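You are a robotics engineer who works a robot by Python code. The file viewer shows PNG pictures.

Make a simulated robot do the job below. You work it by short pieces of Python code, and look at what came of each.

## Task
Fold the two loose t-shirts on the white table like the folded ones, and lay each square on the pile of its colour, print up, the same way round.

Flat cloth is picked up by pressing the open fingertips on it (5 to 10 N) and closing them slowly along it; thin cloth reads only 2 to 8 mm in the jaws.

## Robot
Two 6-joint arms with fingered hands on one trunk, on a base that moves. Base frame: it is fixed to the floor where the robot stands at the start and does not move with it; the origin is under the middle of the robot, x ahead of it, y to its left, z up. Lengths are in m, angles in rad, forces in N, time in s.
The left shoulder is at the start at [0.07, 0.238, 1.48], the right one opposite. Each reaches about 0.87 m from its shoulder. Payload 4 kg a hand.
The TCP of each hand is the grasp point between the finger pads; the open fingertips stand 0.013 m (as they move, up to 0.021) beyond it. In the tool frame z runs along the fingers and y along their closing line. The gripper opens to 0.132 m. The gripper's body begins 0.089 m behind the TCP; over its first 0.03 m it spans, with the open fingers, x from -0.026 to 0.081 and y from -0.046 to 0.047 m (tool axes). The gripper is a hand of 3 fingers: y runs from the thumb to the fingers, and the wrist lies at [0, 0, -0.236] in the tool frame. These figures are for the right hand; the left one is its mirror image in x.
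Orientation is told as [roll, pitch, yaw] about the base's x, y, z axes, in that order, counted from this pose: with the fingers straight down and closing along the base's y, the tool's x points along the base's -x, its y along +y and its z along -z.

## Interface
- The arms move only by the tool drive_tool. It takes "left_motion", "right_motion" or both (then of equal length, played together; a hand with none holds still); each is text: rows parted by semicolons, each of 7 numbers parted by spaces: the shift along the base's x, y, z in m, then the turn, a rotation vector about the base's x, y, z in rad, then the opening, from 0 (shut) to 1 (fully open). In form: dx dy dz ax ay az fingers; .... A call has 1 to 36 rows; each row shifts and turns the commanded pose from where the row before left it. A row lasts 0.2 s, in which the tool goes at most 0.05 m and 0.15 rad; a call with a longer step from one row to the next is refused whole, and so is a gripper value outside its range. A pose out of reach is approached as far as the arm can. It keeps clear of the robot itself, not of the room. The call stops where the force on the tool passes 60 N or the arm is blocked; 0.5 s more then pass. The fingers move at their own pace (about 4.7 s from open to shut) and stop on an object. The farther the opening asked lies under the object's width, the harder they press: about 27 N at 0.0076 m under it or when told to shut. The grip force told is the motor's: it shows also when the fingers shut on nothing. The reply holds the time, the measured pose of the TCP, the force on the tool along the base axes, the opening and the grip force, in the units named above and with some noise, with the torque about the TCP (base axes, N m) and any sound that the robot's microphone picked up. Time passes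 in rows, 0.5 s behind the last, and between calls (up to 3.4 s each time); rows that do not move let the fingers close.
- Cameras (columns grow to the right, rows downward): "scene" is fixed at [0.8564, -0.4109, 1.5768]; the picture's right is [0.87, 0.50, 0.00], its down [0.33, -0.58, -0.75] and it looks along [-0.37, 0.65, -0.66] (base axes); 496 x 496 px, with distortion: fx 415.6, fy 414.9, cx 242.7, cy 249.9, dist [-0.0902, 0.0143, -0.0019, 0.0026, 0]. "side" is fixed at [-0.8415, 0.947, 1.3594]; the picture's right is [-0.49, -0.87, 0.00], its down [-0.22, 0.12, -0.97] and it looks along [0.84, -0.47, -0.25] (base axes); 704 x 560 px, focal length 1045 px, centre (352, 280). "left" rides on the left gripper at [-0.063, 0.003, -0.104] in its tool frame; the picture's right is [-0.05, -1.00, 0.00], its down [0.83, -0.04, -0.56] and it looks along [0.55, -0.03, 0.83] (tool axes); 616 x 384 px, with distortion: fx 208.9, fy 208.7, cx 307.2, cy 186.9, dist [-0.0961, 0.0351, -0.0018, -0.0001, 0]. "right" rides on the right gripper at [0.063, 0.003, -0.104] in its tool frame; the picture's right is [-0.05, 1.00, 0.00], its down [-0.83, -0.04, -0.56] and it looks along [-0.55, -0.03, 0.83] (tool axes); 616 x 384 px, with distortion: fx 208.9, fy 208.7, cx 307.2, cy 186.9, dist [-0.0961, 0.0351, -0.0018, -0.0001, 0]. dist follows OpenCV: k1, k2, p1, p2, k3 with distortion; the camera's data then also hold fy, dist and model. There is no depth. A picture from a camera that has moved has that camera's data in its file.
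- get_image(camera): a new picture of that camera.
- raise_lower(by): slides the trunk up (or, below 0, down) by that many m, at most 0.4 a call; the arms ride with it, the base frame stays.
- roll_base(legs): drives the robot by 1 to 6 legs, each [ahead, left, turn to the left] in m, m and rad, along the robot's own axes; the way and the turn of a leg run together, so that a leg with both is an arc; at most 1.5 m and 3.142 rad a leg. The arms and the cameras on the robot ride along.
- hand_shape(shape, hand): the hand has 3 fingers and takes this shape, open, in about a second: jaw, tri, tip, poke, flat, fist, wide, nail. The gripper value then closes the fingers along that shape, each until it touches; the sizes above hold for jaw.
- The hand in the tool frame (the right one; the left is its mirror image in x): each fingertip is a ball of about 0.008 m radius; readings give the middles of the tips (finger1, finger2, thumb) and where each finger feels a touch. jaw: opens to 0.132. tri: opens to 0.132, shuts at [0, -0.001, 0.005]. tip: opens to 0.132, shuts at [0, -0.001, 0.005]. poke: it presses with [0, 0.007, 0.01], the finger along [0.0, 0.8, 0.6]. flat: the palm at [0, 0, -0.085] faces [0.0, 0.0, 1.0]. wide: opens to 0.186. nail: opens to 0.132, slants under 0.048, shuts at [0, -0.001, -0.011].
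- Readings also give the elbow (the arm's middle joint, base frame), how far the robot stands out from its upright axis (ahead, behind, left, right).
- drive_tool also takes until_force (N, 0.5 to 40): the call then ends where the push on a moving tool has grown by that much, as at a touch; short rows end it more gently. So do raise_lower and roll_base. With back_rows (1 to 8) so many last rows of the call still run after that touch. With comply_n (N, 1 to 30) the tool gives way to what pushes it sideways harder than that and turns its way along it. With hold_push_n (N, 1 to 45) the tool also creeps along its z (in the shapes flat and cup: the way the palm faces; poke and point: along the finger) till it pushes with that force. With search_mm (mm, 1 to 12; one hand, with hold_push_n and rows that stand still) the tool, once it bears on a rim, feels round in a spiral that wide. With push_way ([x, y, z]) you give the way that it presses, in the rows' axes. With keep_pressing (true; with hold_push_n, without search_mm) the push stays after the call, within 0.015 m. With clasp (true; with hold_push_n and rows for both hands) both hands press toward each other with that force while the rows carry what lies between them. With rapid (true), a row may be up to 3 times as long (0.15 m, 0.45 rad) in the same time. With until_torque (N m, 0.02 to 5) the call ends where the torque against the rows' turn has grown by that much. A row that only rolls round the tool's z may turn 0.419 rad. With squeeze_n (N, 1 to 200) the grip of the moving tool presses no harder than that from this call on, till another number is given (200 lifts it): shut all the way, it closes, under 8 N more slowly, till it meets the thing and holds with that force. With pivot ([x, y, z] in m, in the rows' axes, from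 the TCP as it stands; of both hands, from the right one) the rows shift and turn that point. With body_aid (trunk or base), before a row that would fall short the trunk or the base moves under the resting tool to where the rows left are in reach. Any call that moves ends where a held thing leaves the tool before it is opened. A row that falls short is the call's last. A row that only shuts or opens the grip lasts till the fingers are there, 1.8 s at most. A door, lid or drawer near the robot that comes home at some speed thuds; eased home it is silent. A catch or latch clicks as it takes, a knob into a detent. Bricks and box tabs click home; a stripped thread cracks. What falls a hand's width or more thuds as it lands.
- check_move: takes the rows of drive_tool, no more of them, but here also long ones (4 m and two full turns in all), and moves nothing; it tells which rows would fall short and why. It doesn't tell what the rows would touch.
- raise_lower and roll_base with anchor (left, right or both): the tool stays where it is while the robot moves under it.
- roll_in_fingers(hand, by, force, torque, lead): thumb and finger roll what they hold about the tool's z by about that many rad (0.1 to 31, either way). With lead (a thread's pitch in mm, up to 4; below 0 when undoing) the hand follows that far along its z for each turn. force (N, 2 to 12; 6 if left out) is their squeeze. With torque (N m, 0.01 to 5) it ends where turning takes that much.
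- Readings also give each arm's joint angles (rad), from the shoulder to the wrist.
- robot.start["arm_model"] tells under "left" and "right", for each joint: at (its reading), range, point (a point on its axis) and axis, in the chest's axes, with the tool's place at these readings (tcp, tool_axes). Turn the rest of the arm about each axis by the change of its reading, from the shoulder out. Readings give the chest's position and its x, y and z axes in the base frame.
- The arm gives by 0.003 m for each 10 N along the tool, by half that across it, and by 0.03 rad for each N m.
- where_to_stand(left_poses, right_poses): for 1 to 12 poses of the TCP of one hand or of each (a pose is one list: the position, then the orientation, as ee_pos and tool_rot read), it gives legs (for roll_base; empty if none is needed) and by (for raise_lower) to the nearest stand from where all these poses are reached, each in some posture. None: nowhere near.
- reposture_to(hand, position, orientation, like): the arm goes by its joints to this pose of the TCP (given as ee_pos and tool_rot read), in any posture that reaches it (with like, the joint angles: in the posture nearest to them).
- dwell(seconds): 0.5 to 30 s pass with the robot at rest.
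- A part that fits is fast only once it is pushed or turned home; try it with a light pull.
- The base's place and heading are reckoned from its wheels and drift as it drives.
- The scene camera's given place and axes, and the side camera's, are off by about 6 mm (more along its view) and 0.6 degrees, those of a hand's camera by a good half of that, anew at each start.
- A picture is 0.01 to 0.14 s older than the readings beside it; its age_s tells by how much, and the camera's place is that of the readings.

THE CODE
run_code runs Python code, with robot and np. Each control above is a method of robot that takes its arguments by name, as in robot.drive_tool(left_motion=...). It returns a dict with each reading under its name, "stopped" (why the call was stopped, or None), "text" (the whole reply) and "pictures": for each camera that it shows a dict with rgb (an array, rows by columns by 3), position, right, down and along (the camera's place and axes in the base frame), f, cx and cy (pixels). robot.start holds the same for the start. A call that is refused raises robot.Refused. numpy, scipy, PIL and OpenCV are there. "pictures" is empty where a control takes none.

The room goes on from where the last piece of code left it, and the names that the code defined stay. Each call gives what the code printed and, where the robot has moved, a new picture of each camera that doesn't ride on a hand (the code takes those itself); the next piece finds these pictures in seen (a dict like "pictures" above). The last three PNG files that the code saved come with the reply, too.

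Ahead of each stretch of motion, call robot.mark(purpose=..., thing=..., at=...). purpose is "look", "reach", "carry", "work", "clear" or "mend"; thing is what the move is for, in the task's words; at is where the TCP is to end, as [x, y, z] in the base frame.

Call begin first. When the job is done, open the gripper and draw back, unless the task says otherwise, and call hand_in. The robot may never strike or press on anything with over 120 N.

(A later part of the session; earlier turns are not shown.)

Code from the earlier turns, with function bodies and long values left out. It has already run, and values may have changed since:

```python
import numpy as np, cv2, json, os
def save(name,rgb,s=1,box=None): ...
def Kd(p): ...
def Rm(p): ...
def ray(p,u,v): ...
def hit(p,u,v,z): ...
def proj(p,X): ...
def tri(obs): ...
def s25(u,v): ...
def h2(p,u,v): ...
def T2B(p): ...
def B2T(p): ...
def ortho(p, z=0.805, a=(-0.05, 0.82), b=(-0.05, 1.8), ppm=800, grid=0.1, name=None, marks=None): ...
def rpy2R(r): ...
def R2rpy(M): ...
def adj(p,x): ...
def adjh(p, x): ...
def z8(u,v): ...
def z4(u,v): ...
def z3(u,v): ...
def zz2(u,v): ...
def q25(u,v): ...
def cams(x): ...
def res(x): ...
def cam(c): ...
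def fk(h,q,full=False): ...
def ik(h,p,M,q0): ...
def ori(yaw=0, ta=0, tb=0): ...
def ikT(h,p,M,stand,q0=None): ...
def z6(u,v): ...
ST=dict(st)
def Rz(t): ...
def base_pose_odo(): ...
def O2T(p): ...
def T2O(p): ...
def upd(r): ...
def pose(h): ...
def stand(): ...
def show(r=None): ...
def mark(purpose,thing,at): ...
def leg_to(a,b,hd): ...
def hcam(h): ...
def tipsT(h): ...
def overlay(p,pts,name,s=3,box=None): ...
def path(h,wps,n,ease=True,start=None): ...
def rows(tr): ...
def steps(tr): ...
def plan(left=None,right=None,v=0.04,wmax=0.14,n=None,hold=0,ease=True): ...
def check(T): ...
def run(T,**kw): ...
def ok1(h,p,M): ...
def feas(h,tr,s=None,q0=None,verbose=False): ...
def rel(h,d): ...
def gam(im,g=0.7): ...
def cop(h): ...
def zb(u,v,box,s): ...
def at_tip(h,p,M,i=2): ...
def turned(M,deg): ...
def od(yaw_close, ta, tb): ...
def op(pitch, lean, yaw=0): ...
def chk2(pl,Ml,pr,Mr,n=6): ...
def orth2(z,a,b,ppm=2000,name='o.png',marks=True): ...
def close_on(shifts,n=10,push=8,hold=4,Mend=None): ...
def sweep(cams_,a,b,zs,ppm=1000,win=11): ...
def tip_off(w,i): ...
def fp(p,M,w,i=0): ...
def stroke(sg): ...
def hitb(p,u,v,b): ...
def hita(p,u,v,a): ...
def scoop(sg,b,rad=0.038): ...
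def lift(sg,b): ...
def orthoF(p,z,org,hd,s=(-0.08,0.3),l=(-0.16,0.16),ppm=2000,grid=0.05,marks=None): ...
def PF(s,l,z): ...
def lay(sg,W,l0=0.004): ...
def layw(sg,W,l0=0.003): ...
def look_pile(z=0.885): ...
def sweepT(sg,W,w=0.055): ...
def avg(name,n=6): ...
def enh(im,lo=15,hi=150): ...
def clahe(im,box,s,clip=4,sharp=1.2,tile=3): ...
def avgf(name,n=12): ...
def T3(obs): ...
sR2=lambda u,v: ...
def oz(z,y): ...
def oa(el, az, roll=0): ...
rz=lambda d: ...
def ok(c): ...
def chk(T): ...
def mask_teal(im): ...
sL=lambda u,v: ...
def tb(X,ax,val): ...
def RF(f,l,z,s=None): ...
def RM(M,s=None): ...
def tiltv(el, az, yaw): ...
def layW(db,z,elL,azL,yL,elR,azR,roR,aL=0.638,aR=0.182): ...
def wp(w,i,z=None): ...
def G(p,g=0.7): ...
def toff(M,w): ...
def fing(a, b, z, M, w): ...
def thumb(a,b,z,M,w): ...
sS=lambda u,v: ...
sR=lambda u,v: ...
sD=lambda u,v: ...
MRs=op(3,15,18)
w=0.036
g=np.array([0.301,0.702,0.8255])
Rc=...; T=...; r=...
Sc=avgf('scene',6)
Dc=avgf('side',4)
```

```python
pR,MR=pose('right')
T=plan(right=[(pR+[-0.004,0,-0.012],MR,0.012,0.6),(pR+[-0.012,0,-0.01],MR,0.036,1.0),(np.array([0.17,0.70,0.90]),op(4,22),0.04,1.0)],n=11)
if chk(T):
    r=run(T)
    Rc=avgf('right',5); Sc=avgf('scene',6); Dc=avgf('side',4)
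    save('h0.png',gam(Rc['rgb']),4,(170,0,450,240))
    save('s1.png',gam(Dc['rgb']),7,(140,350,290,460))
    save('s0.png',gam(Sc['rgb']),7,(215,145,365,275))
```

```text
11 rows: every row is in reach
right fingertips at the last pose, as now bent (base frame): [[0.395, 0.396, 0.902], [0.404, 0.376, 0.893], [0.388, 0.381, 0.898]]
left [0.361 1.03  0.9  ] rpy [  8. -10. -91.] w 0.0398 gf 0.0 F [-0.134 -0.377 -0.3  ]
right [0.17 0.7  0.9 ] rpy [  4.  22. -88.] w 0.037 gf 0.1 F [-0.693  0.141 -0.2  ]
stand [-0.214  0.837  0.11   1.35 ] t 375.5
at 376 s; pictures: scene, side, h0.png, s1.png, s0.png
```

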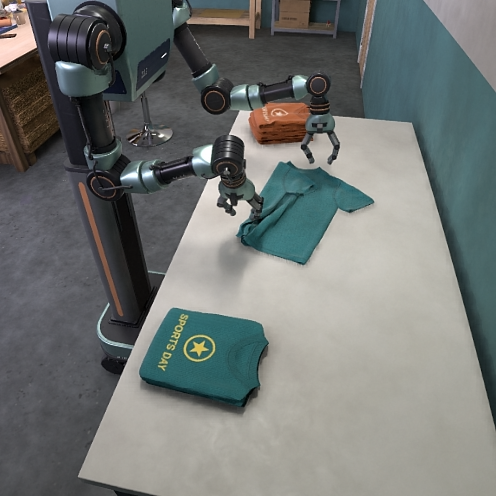

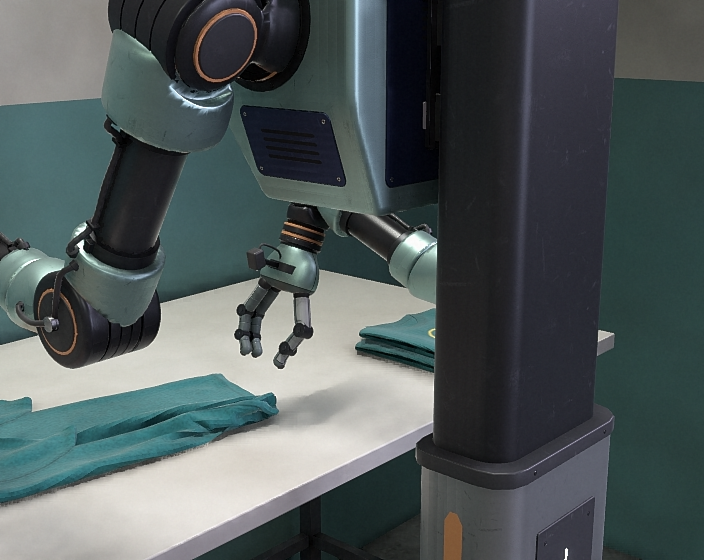

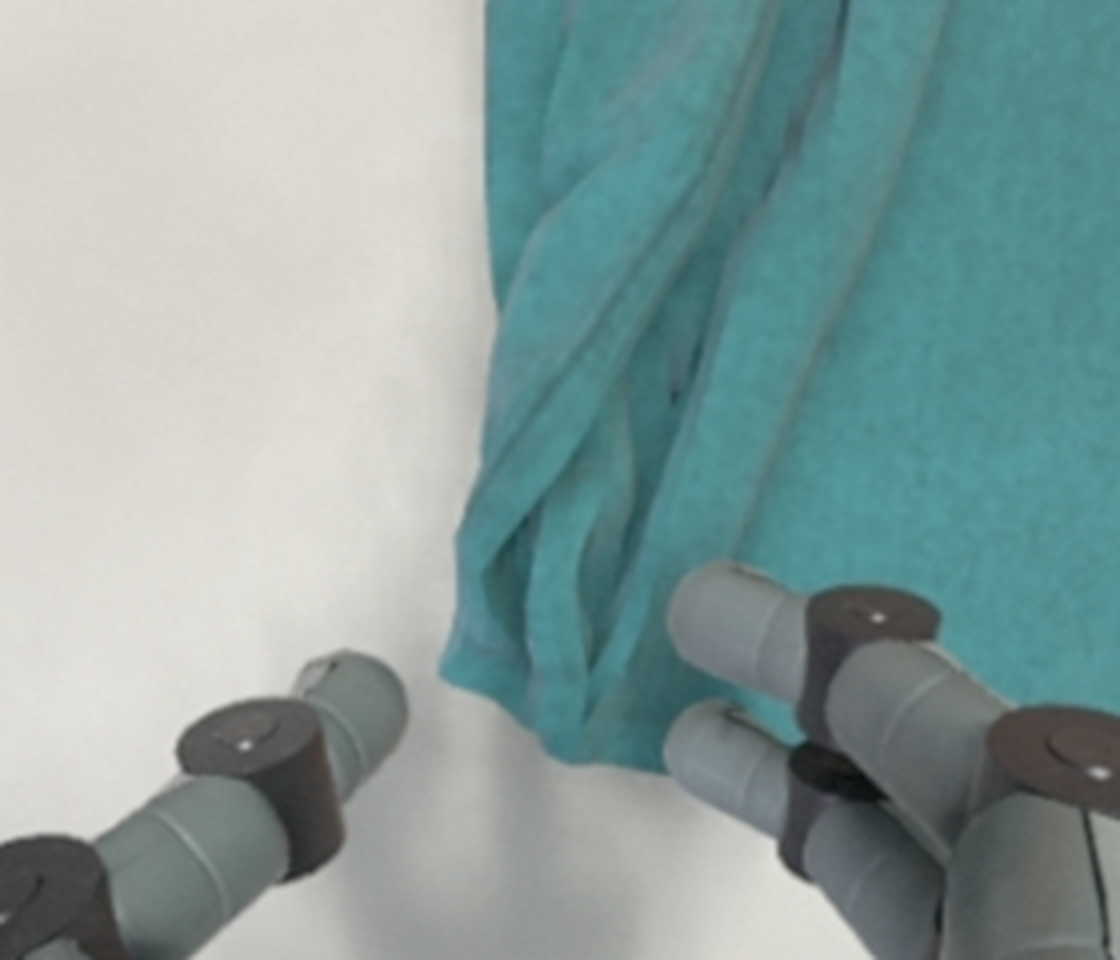

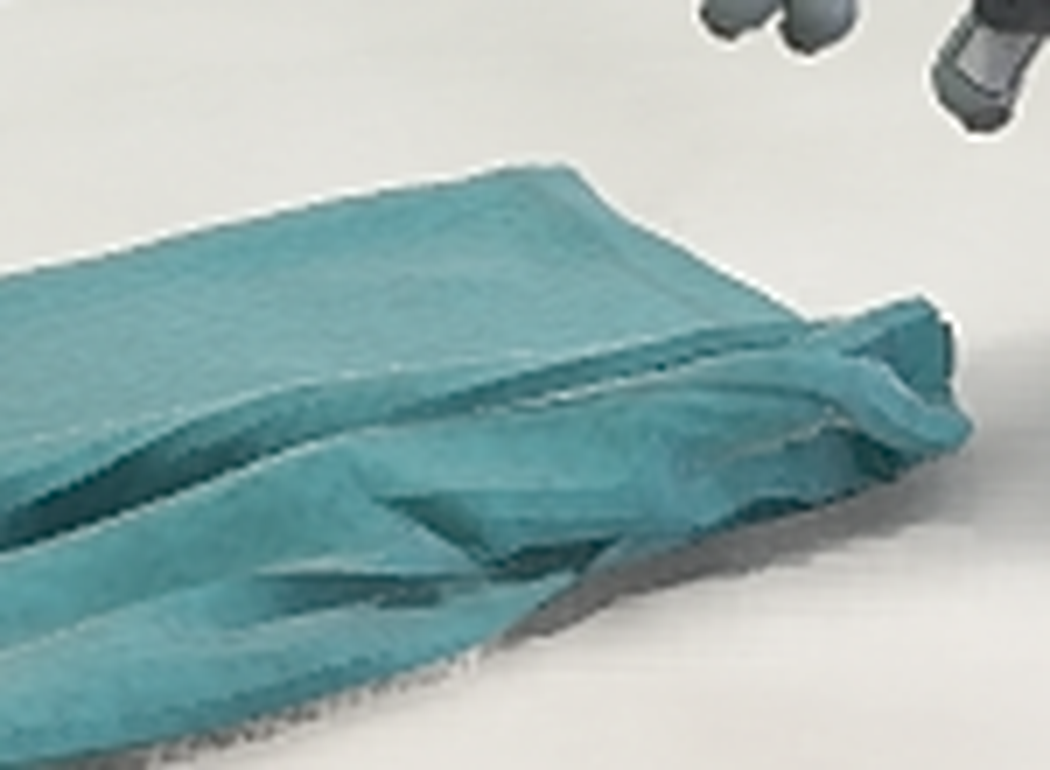

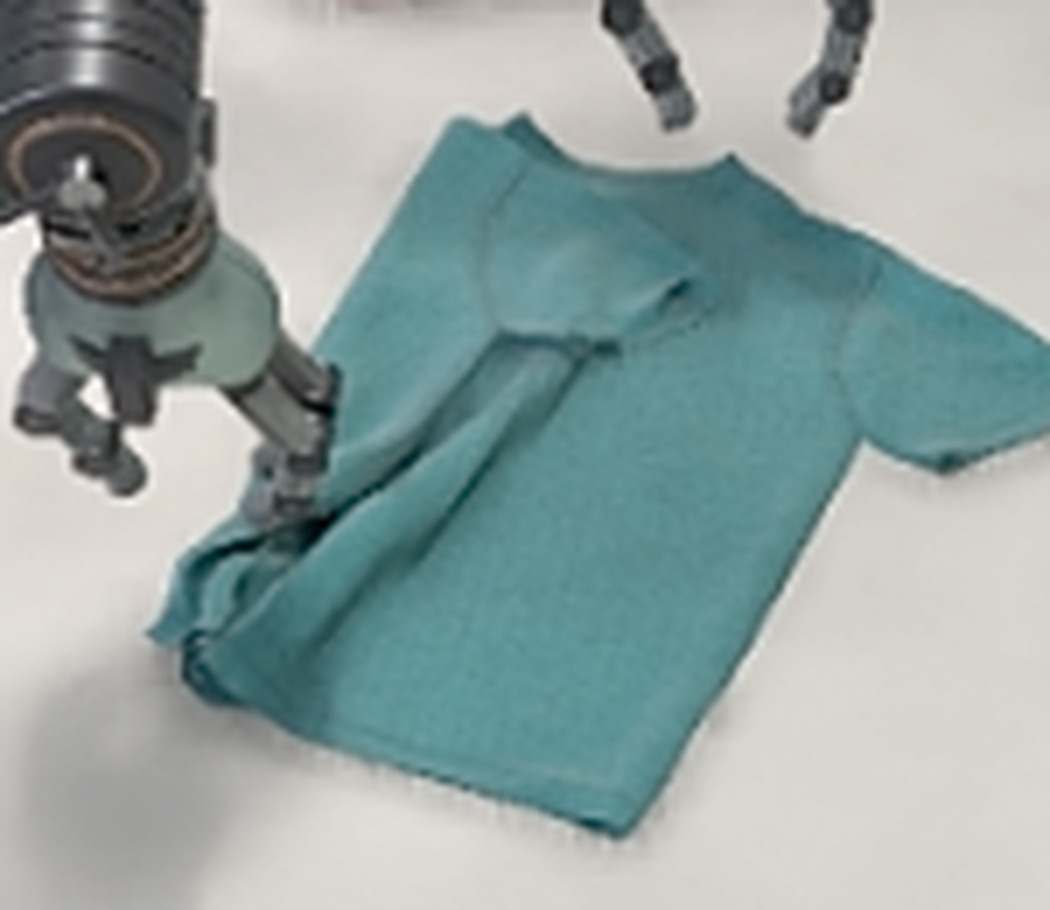

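```python
import inspect
print(stand(), pose('left'), pose('right'))
```

```text
(np.float64(-0.21381484826269803), np.float64(0.8367053666986961), np.float64(0.1097481525003153), 1.3495) (array([0.361, 1.03 , 0.9  ]), array([[ 0.024,  0.99 ,  0.14 ],
       [ 0.985,  0.001, -0.174],
       [-0.172,  0.142, -0.975]])) (array([0.17, 0.7 , 0.9 ]), array([[-0.026,  0.998,  0.063],
       [ 0.926,  0.   ,  0.377],
       [ 0.376,  0.068, -0.924]]))
at 376 s; pictures: none, as the robot has not moved
```

```python
Rc=avgf('right',10);Sc=avgf('side',10);Dc=avgf('scene',10)
save('r.png',G(Rc)['rgb'],3,(130,40,480,300))
save('s.png',G(Sc)['rgb'],4,(120,340,400,480))
im=ortho(G(Dc),z=0.805,a=(0.0,0.7),b=(0.5,1.25),ppm=1300,grid=0.1,name='o.png')
```

```text
at 376 s; pictures: r.png, s.png, o.png
```

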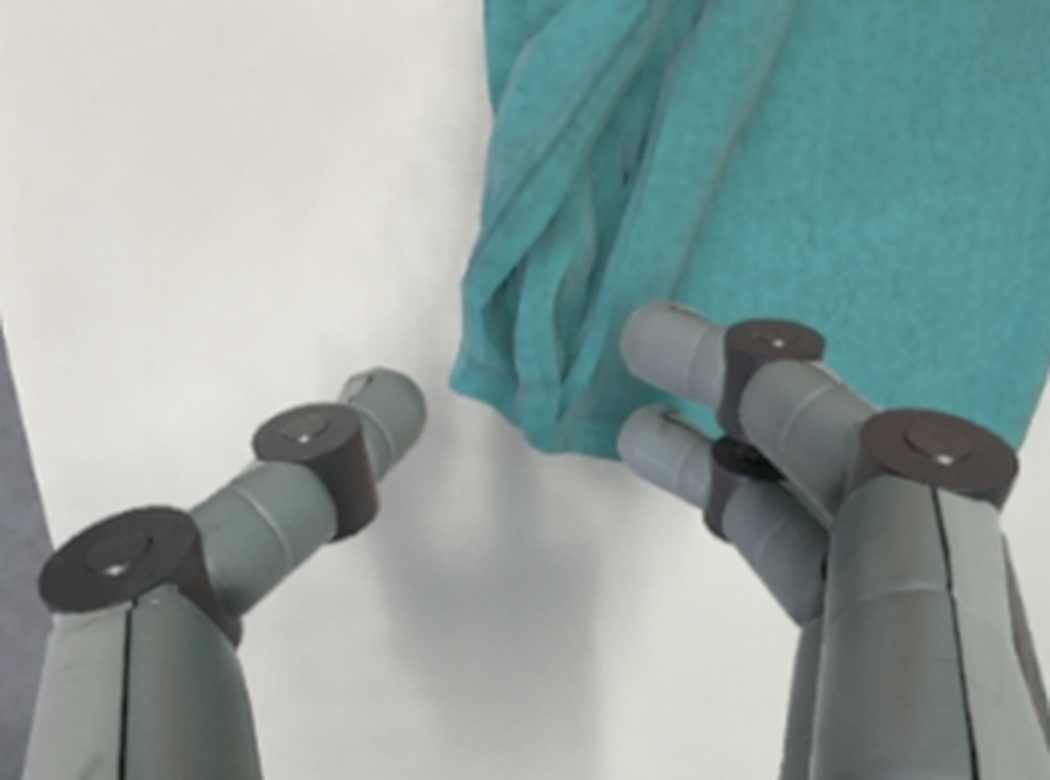

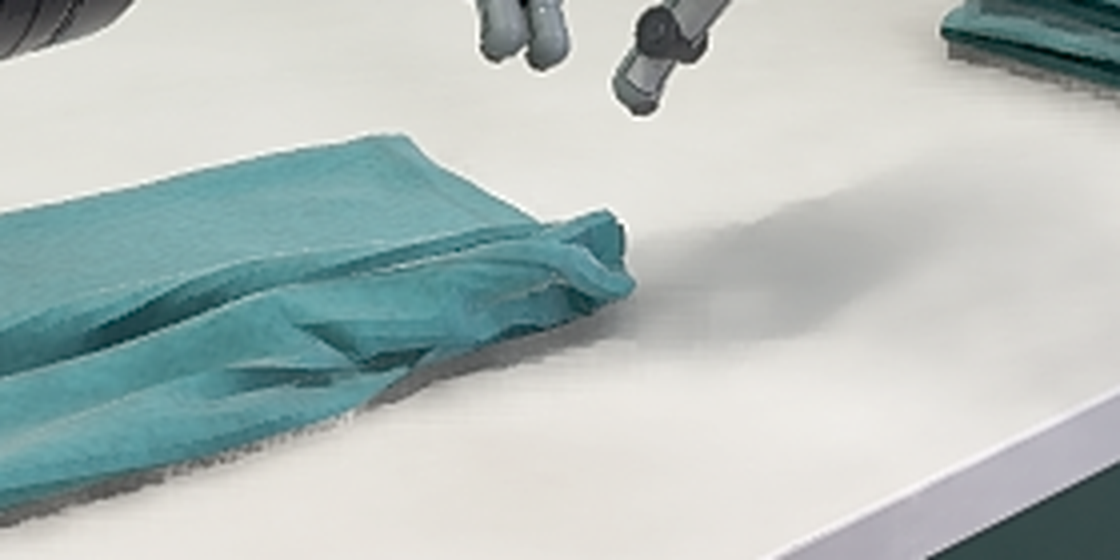

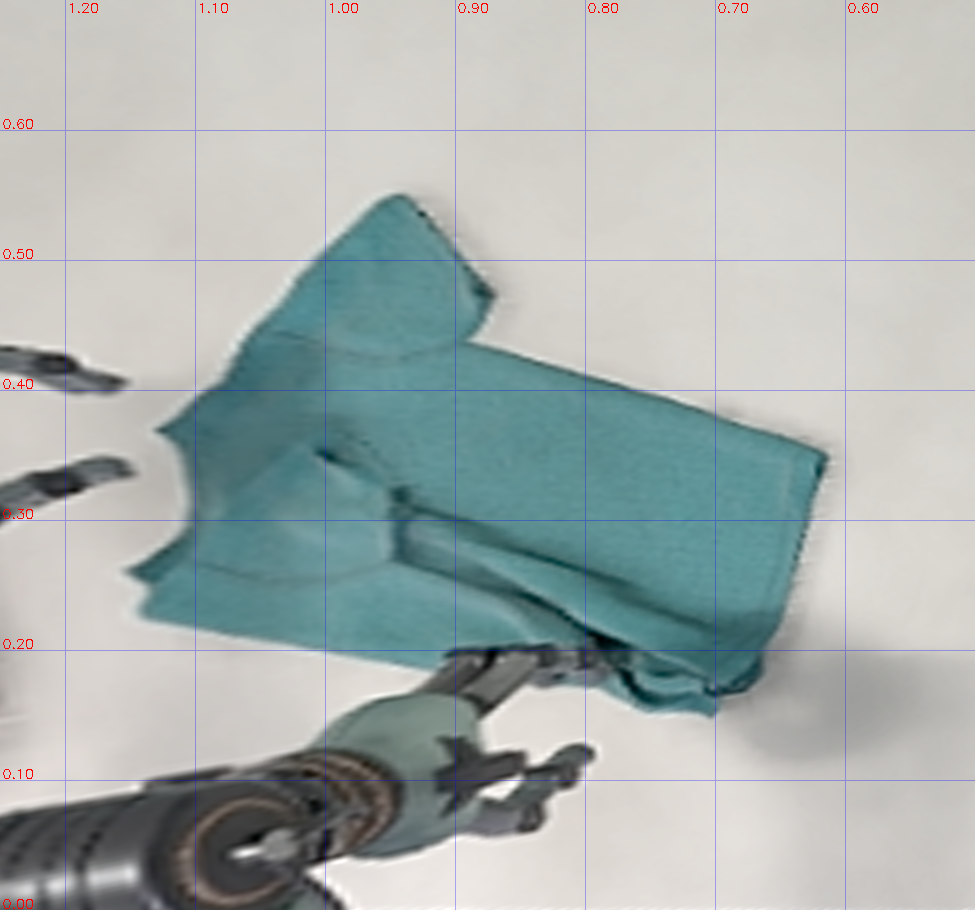

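```python
Rc=avgf('right',24);Sc=avgf('side',24);Dc=avgf('scene',24)
save('r.png',clahe(Rc['f32'],(255,70,385,205),7,clip=5))
save('s.png',clahe(Sc['f32'],(190,380,290,445),10,clip=4))
save('d.png',clahe(Dc['f32'],(195,195,275,255),12,clip=4))
```

```text
at 376 s; pictures: r.png, s.png, d.png
```

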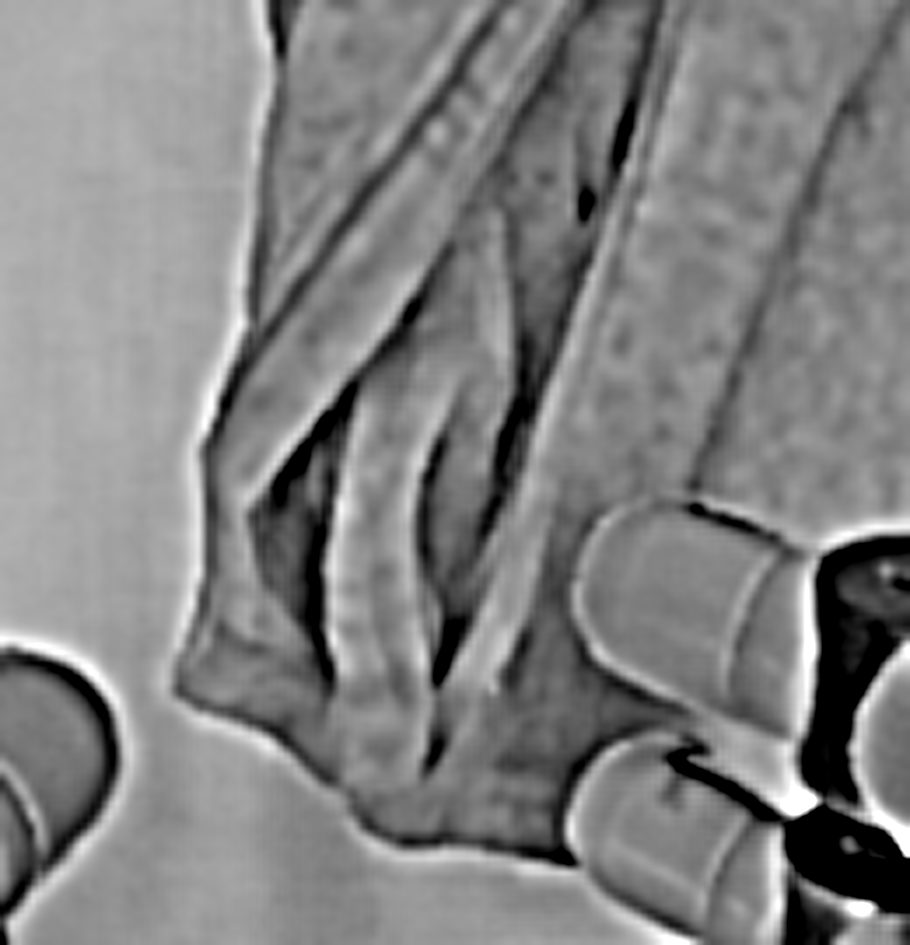

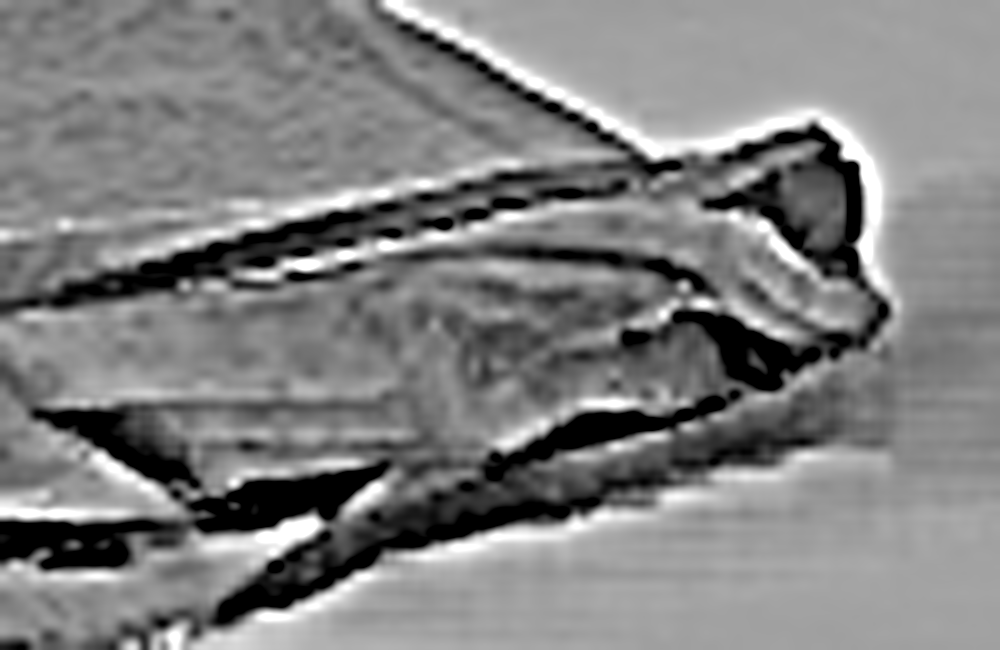

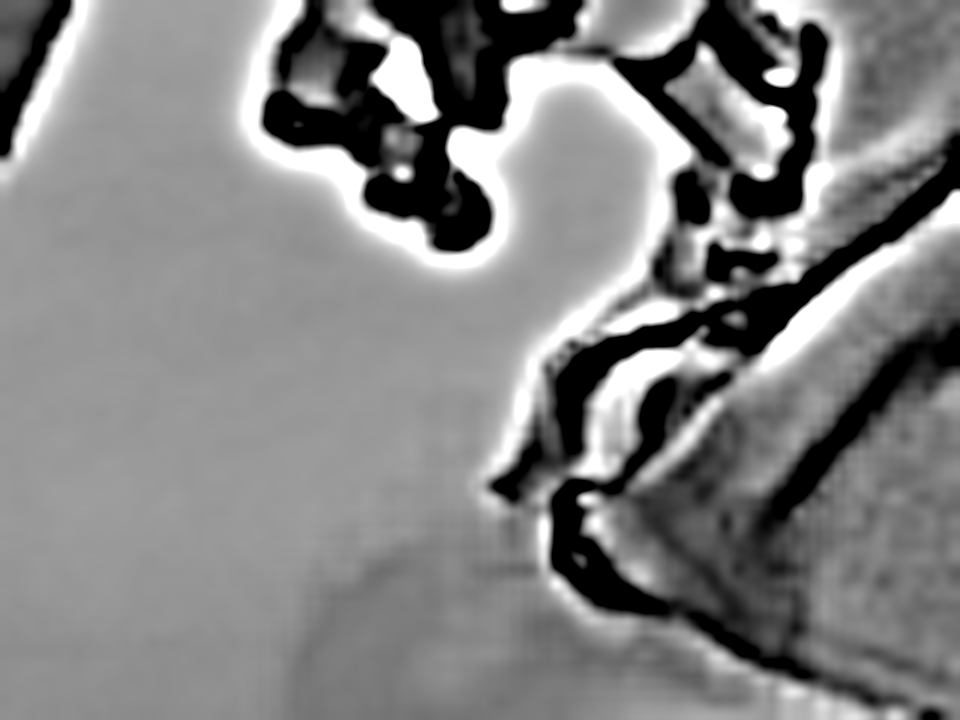

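```python
def Rp(x,y): return (Rc,255+x/7-0.43,70+y/7-0.43)
def Sp(x,y): return (Sc,190+x/10-0.45,380+y/10-0.45)
def Dp(x,y): return (Dc,195+x/12-0.46,195+y/12-0.46)
print('corner RS',T3([Rp(175,685),Sp(890,312)]))
print('corner RD',T3([Rp(175,685),Dp(490,488)]))
print('corner SD',T3([Sp(890,312),Dp(490,488)]))
print('bend RS',T3([Rp(205,450),Sp(690,270)]))
print('bend RD',T3([Rp(205,450),Dp(545,365)]))
print('big ridge end RS',T3([Rp(420,835),Sp(820,130)]))
print('big ridge end RD',T3([Rp(420,835),Dp(575,490)]))
for z in (0.81,0.82,0.83):
    print(z,[np.round(B2T(hit(*Rp(*xy),z)),3) if True else 0 for xy in [(175,685),(205,450),(245,510),(380,580),(380,800),(330,600),(430,600),(500,600),(420,835),(580,860)]])
print(tipsT('right'))
```

```text
[array([0.003, 0.003])] corner RS [0.149 0.695 0.821]
[array([0., 0.])] corner RD [0.15  0.696 0.81 ]
[array([0., 0.])] corner SD [0.152 0.687 0.818]
[array([0.003, 0.003])] bend RS [0.156 0.725 0.835]
[array([0., 0.])] bend RD [0.157 0.728 0.823]
[array([0.003, 0.003])] big ridge end RS [0.181 0.675 0.834]
[array([0.004, 0.004])] big ridge end RD [0.179 0.676 0.831]
0.81 [array([0.15 , 0.696, 0.81 ]), array([0.157, 0.729, 0.81 ]), array([0.162, 0.72 , 0.81 ]), array([0.181, 0.71 , 0.81 ]), array([0.179, 0.677, 0.81 ]), array([0.173, 0.707, 0.81 ]), array([0.188, 0.706, 0.81 ]), array([0.198, 0.706, 0.81 ]), array([0.185, 0.672, 0.81 ]), array([0.208, 0.666, 0.81 ])]
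0.82 [array([0.151, 0.697, 0.82 ]), array([0.157, 0.729, 0.82 ]), array([0.162, 0.72 , 0.82 ]), array([0.18, 0.71, 0.82]), array([0.178, 0.679, 0.82 ]), array([0.173, 0.708, 0.82 ]), array([0.187, 0.707, 0.82 ]), array([0.196, 0.706, 0.82 ]), array([0.184, 0.674, 0.82 ]), array([0.206, 0.669, 0.82 ])]
0.83 [array([0.152, 0.698, 0.83 ]), array([0.158, 0.728, 0.83 ]), array([0.163, 0.72 , 0.83 ]), array([0.179, 0.71 , 0.83 ]), array([0.178, 0.681, 0.83 ]), array([0.173, 0.708, 0.83 ]), array([0.186, 0.707, 0.83 ]), array([0.195, 0.707, 0.83 ]), array([0.183, 0.676, 0.83 ]), array([0.205, 0.671, 0.83 ])]
[[0.196 0.713 0.901]
 [0.197 0.69  0.893]
 [0.143 0.702 0.893]]
at 376 s; pictures: none, as the robot has not moved
```

```python
p,M=pose('right')
def ray_tool(u,v,x):
    P0=B2T(Rc['position']); P1=B2T(hit(Rc,u,v,0.8))
    o=M.T@(P0-p); d=M.T@(P1-P0)
    t=(x-o[0])/d[0]; return np.round(o+t*d,4)
for nm,(x,y),xs in [('thumb tip',(388,408),0.0),('thumb dist joint',(305,435),0.0095),('thumb mid joint',(112,562),0.011),('f tip',(660,342),0.012),('f dist',(777,340),0.0215),('f mid',(940,455),0.023)]:
    print(nm,ray_tool(130+x/3-0.33,40+y/3-0.33,xs))
print(ST['right_fingertips'])
```

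```text
thumb tip [ 0.    -0.025  0.003]
thumb dist joint [ 0.009 -0.033 -0.021]
thumb mid joint [ 0.011 -0.049 -0.051]
f tip [0.012 0.029 0.002]
f dist [ 0.021  0.042 -0.019]
f mid [ 0.023  0.049 -0.052]
[[0.0116, 0.0268, 0.0052], [-0.0119, 0.0264, 0.0043], [-0.0001, -0.0276, 0.0057]]
at 376 s; pictures: none, as the robot has not moved
```

```python
for xy in [(220,615),(390,470),(500,462),(620,425),(720,400),(780,380),(840,345),(890,312),(690,290),(690,265)]:
    print(xy,[np.round(B2T(hit(*Sp(*xy),z)),3) for z in (0.805,0.81,0.82)])
M1=op(38,20,-12); w=0.043
A0=thumb(0.130,0.716,0.835,M1,w);A1=thumb(0.136,0.714,0.812,M1,w);A2=thumb(0.155,0.710,0.8108,M1,w)
print(A0,A1,A2,A2+toff(M1,w))
T=plan(right=[(A0,M1,w),(A1,M1,w,0.04),(A2,M1,w,0.04)],v=0.02)
print(len(T['right']),chk(T))
```

```text
(220, 615) [array([0.168, 0.797, 0.805]), array([0.159, 0.804, 0.81 ]), array([0.141, 0.82 , 0.82 ])]
(390, 470) [array([0.187, 0.748, 0.805]), array([0.178, 0.757, 0.81 ]), array([0.16 , 0.773, 0.82 ])]
(500, 462) [array([0.178, 0.737, 0.805]), array([0.169, 0.745, 0.81 ]), array([0.151, 0.761, 0.82 ])]
(620, 425) [array([0.175, 0.717, 0.805]), array([0.166, 0.725, 0.81 ]), array([0.148, 0.742, 0.82 ])]
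(720, 400) [array([0.171, 0.701, 0.805]), array([0.162, 0.71 , 0.81 ]), array([0.145, 0.727, 0.82 ])]
(780, 380) [array([0.17 , 0.691, 0.805]), array([0.161, 0.699, 0.81 ]), array([0.144, 0.717, 0.82 ])]
(840, 345) [array([0.173, 0.676, 0.805]), array([0.164, 0.685, 0.81 ]), array([0.146, 0.702, 0.82 ])]
(890, 312) [array([0.176, 0.663, 0.805]), array([0.167, 0.672, 0.81 ]), array([0.15 , 0.689, 0.82 ])]
(690, 290) [array([0.204, 0.676, 0.805]), array([0.195, 0.684, 0.81 ]), array([0.176, 0.702, 0.82 ])]
(690, 265) [array([0.211, 0.669, 0.805]), array([0.201, 0.678, 0.81 ]), array([0.183, 0.695, 0.82 ])]
[0.151 0.71  0.857] [0.157 0.708 0.834] [0.176 0.704 0.833] [[0.202 0.689 0.844]
 [0.202 0.712 0.85 ]
 [0.155 0.71  0.811]]
10 rows: right hand would fall short: row 4, 5, 6, 7 (row 4: the arm would meet the robot's body; short by 0.008 m and 0.105 rad; no clear posture reaches the last pose from here; it does with the base 0.071 m ahead and 0.071 to the left; it does with the tool turned by [0.087, 0.192, 0.157] rad about the base axes; with body_aid the robot looks for a place from which the rows are in reach)
right fingertips at the last pose, as now bent (base frame): [[0.418, 0.405, 0.848], [0.426, 0.383, 0.842], [0.379, 0.388, 0.811]]
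11 False
at 376 s; pictures: scene, side
```

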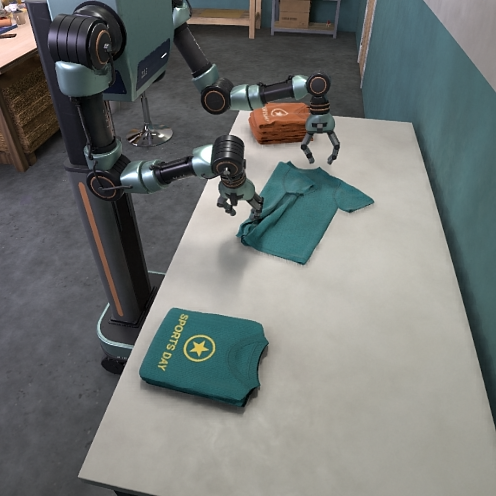

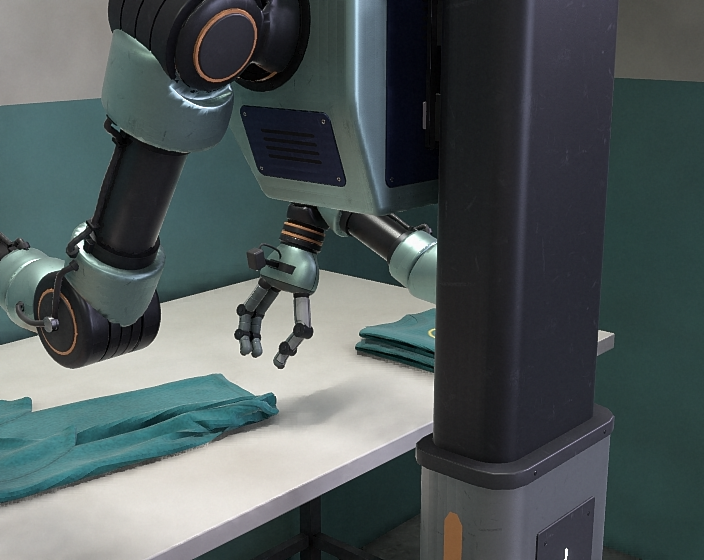

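```python
for args in [(38,24,-4),(38,22,-2),(36,25,-6),(38,20,0)]:
    M1=op(*args); w=0.043
    A0=thumb(0.130,0.714,0.835,M1,w);A1=thumb(0.136,0.713,0.812,M1,w);A2=thumb(0.154,0.711,0.8108,M1,w)
    print(args,A2+toff(M1,w))
    T=plan(right=[(A0,M1,w),(A1,M1,w,0.04),(A2,M1,w,0.04)],v=0.02)
    print(len(T['right']),chk(T))
```

```text
(38, 24, -4) [[0.204 0.697 0.843]
 [0.2   0.719 0.851]
 [0.154 0.711 0.811]]
10 rows: every row is in reach
right fingertips at the last pose, as now bent (base frame): [[0.413, 0.41, 0.849], [0.425, 0.391, 0.842], [0.378, 0.389, 0.811]]
11 True
(38, 22, -2) [[0.204 0.698 0.843]
 [0.199 0.721 0.851]
 [0.154 0.711 0.811]]
10 rows: right hand would fall short: row 5, 6 (row 5: the arm would meet the robot's body; short by 0.005 m and 0.052 rad; another posture of the arm reaches the last pose; with body_aid the robot looks for a place from which the rows are in reach)
right fingertips at the last pose, as now bent (base frame): [[0.413, 0.412, 0.849], [0.425, 0.393, 0.842], [0.378, 0.389, 0.811]]
11 False
(36, 25, -6) [[0.205 0.695 0.841]
 [0.201 0.717 0.849]
 [0.154 0.711 0.811]]
10 rows: every row is in reach
right fingertips at the last pose, as now bent (base frame): [[0.415, 0.409, 0.848], [0.426, 0.39, 0.839], [0.378, 0.389, 0.811]]
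11 True
(38, 20, 0) [[0.204 0.7   0.844]
 [0.199 0.723 0.85 ]
 [0.154 0.711 0.811]]
10 rows: right hand would fall short: row 5, 6 (row 5: the arm would meet the robot's body; short by 0.01 m and 0.105 rad; another posture of the arm reaches the last pose; with body_aid the robot looks for a place from which the rows are in reach)
right fingertips at the last pose, as now bent (base frame): [[0.412, 0.414, 0.849], [0.425, 0.394, 0.842], [0.378, 0.389, 0.811]]
11 False
at 376 s; pictures: scene, side
```

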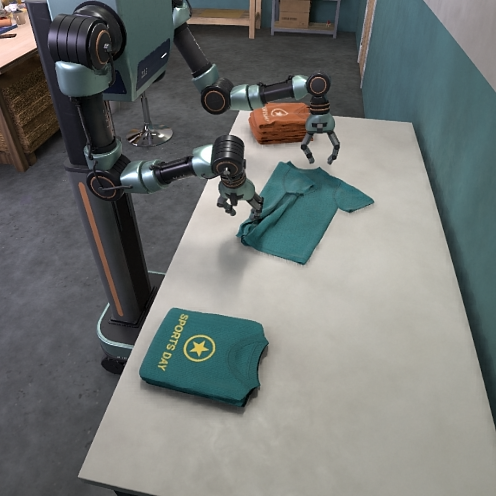

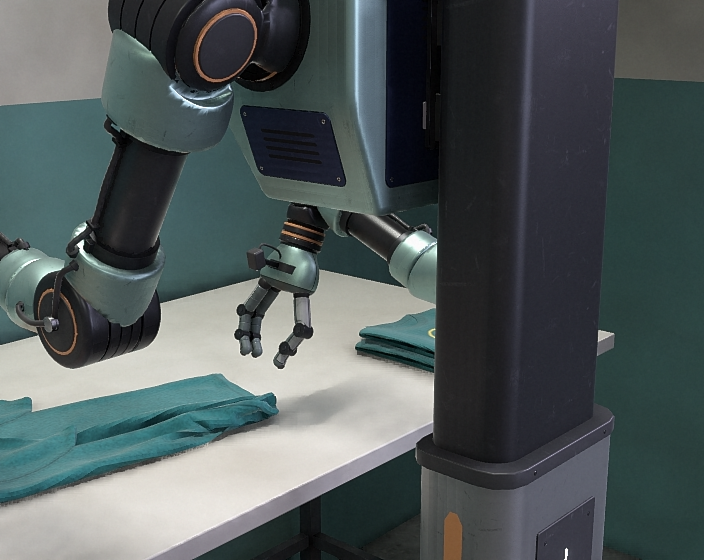

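```python
M1=op(38,25,-4); w=0.043
A0=thumb(0.130,0.714,0.835,M1,w);A1=thumb(0.136,0.713,0.812,M1,w);A2=thumb(0.153,0.711,0.8108,M1,w)
mark('mend','teal t-shirt: bunched hem corner',A2)
T=plan(right=[(A0,M1,w),(A1,M1,w,0.04),(A2,M1,w,0.04)],v=0.02)
run(T)
print(tipsT('right'))
Rc=avgf('right',10);Sc=avgf('side',10)
save('r.png',G(Rc)['rgb'],4,(190,70,430,270))
save('s.png',G(Sc)['rgb'],7,(190,350,330,450))
```

```text
left [0.361 1.03  0.9  ] rpy [  8. -10. -91.] w 0.0398 gf 0.0 F [-0.04 -0.41 -0.4 ]
right [0.175 0.708 0.833] rpy [ 41.  19. -78.] w 0.0402 gf 0.1 F [-1.137  0.086  0.2  ]
stand [-0.214  0.837  0.11   1.35 ] t 377.9
[[0.199 0.72  0.85 ]
 [0.204 0.698 0.842]
 [0.153 0.711 0.811]]
at 378 s; pictures: scene, side, r.png, s.png
```

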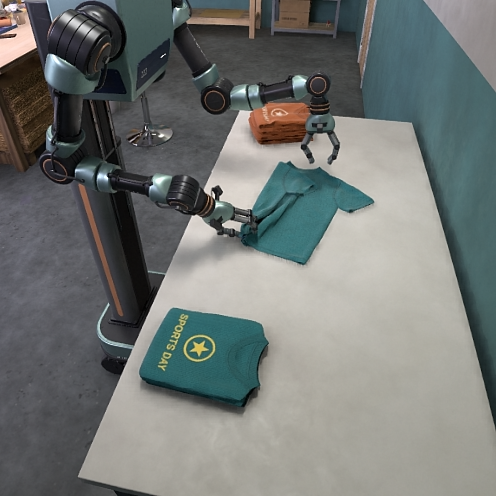

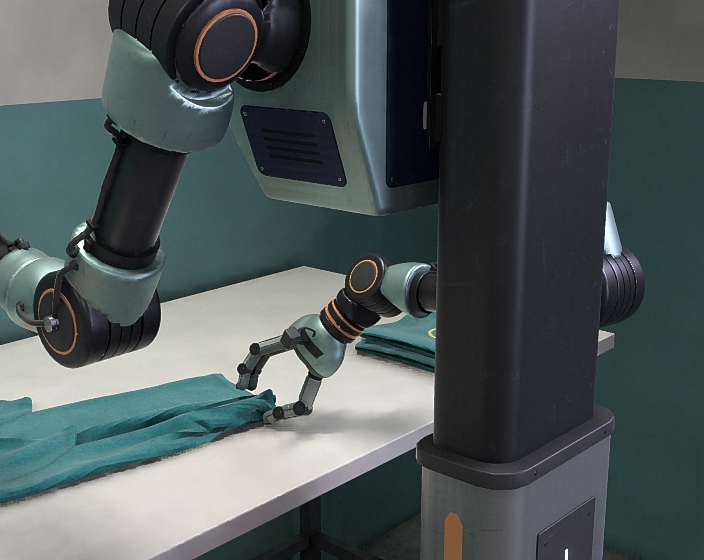

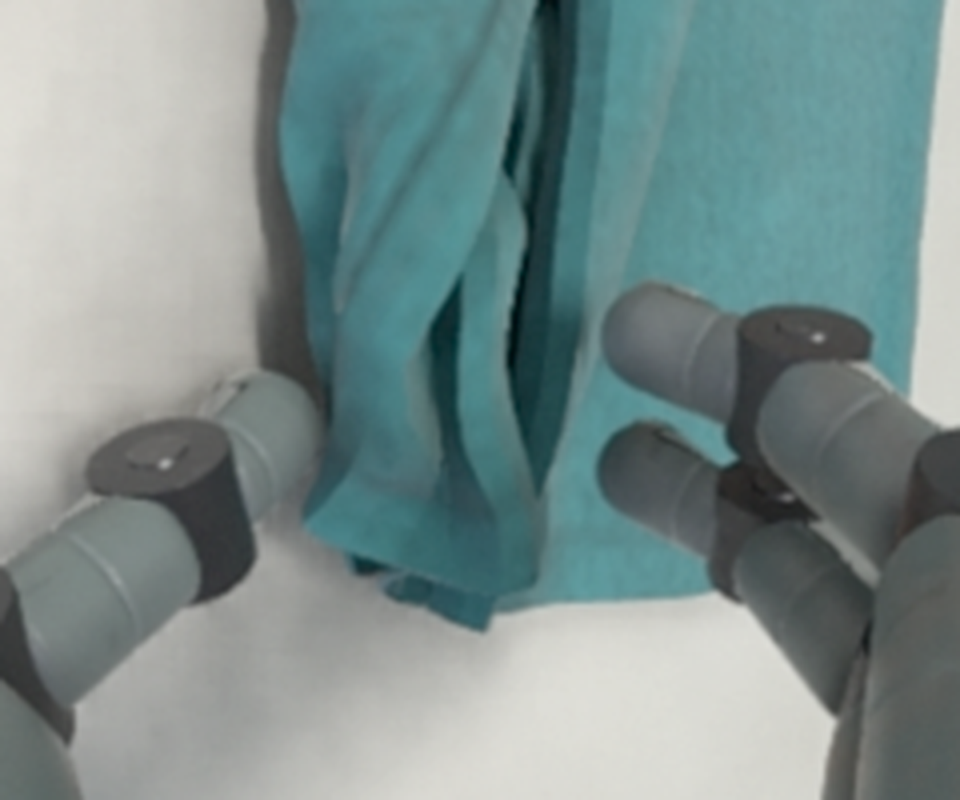

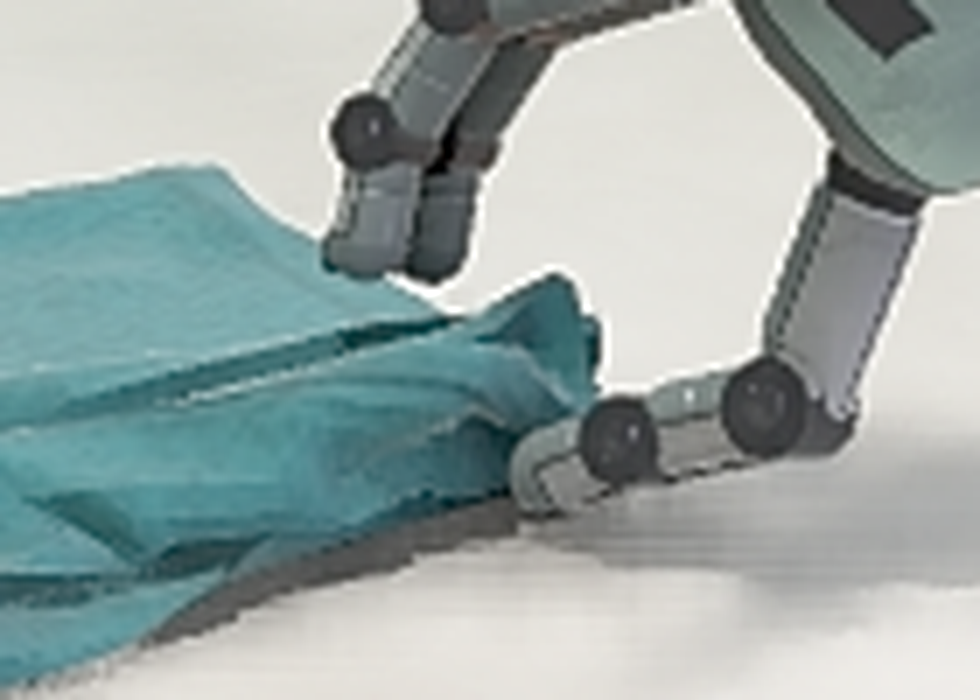

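```python
Dc=avgf('scene',12)
def Rp(x,y): return (Rc,190+x/4-0.375,70+y/4-0.375)
def Sp(x,y): return (Sc,190+x/7-0.43,350+y/7-0.43)
p,M=pose('right')
for nm,r,s in [('thumbtip',(272,415),(545,470)),('finger1',(652,328),(362,243)),('finger2',(645,468),(437,250)),('corner',(305,520),(590,402)),('crest',(435,495),(520,345)),('crest2',(415,380),(470,343)),('ridge end',(535,580),(555,277)),('ridge mid',(495,380),(470,325)),('seam',(345,320),(430,375))]:
    X=T3([Rp(*r),Sp(*s)]); print(nm,X,'tool',np.round(M.T@(X-p),3))
save('r.png',clahe(Rc['f32'],(235,100,365,240),7,clip=3))
save('d.png',G(Dc)['rgb'],10,(205,195,285,260))
```

```text
[array([0.002, 0.002])] thumbtip [0.153 0.711 0.818] tool [ 0.002 -0.026 -0.001]
[array([0.001, 0.001])] finger1 [0.191 0.72  0.858] tool [ 0.016  0.028 -0.004]
[array([0.002, 0.002])] finger2 [0.194 0.699 0.851] tool [-0.006  0.027 -0.005]
[array([0.001, 0.001])] corner [0.152 0.698 0.828] tool [-0.006 -0.02  -0.014]
[array([0.001, 0.001])] crest [0.169 0.699 0.836] tool [-0.006 -0.002 -0.009]
[array([0., 0.])] crest2 [0.164 0.716 0.842] tool [ 0.012 -0.003 -0.01 ]
[array([0.003, 0.003])] ridge end [0.176 0.685 0.845] tool [-0.018  0.01  -0.017]
[array([0.003, 0.003])] ridge mid [0.171 0.714 0.845] tool [ 0.01   0.004 -0.009]
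[array([0.003, 0.003])] seam [0.161 0.727 0.838] tool [ 0.022 -0.008 -0.005]
at 378 s; pictures: r.png, d.png
```

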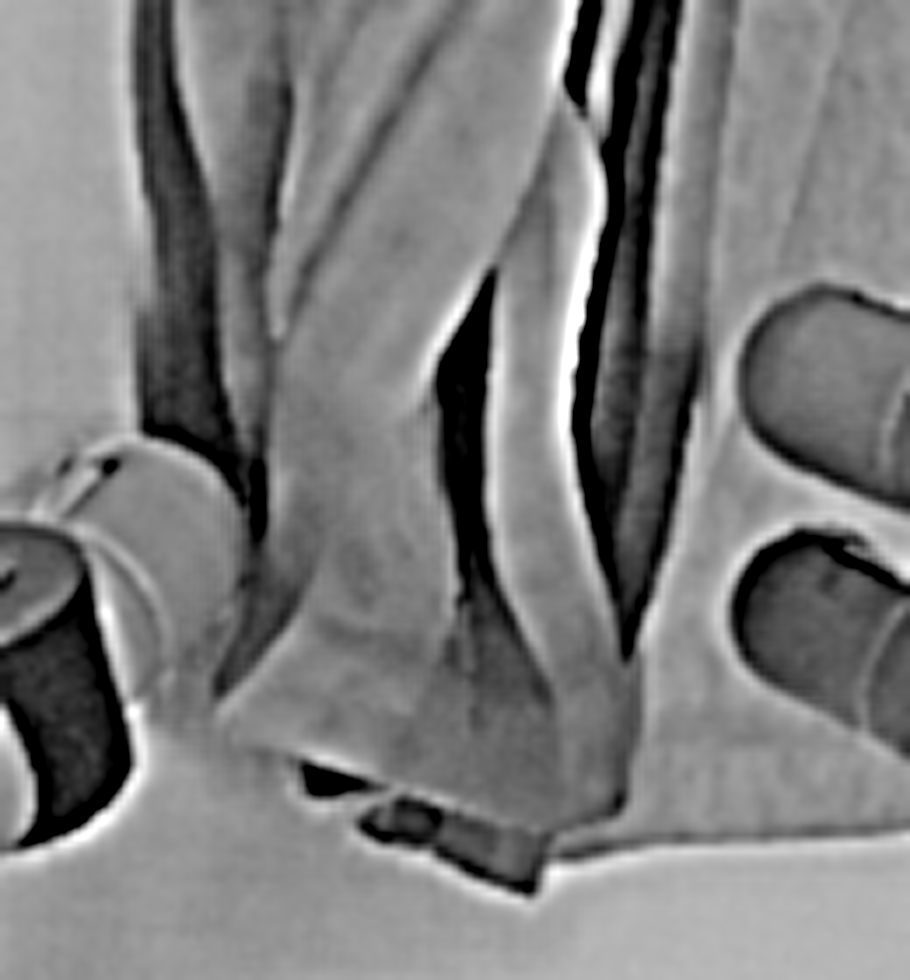

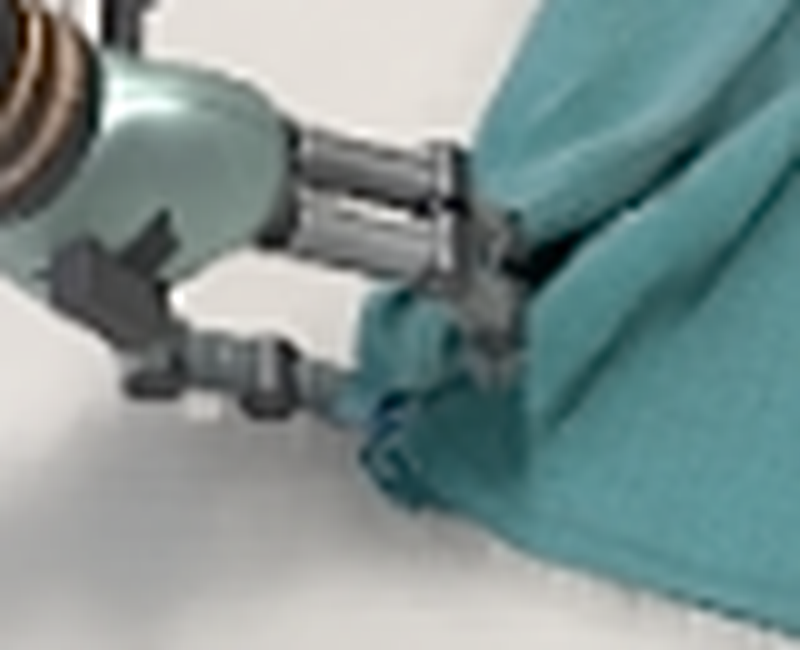

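```python
M2=op(42,27,-4)
W1=thumb(0.144,0.713,0.822,M2,0.032);W2=thumb(0.138,0.713,0.824,M2,0.019);W3=thumb(0.151,0.712,0.812,M2,0.016)
mark('mend','teal t-shirt: bunched hem corner',W3)
T=plan(right=[(W1,M2,0.032,2),(W2,M2,0.019,3),(W3,M2,0.016,3)],n=8,ease=False)
if chk(T):
    run(T)
    print(tipsT('right'))
    Rc=avgf('right',12);Sc=avgf('side',12);Dc=avgf('scene',10)
    save('r.png',G(Rc)['rgb'],6,(230,100,390,240))
    save('s.png',G(Sc)['rgb'],9,(220,360,320,440))
    save('d.png',G(Dc)['rgb'],10,(205,195,285,260))
```

```text
8 rows: every row is in reach
right fingertips at the last pose, as now bent (base frame): [[0.4, 0.407, 0.845], [0.412, 0.389, 0.837], [0.363, 0.385, 0.803]]
left [0.361 1.03  0.9  ] rpy [  8. -10. -91.] w 0.0398 gf 0.0 F [-0.323 -0.31  -0.3  ]
right [0.161 0.71  0.826] rpy [ 45.  20. -76.] w 0.0162 gf 0.1 F [-0.814  0.396 -0.1  ]
stand [-0.214  0.837  0.11   1.35 ] t 380.1
[[0.174 0.722 0.837]
 [0.179 0.7   0.829]
 [0.151 0.713 0.812]]
at 380 s; pictures: scene, side, r.png, s.png, d.png
```

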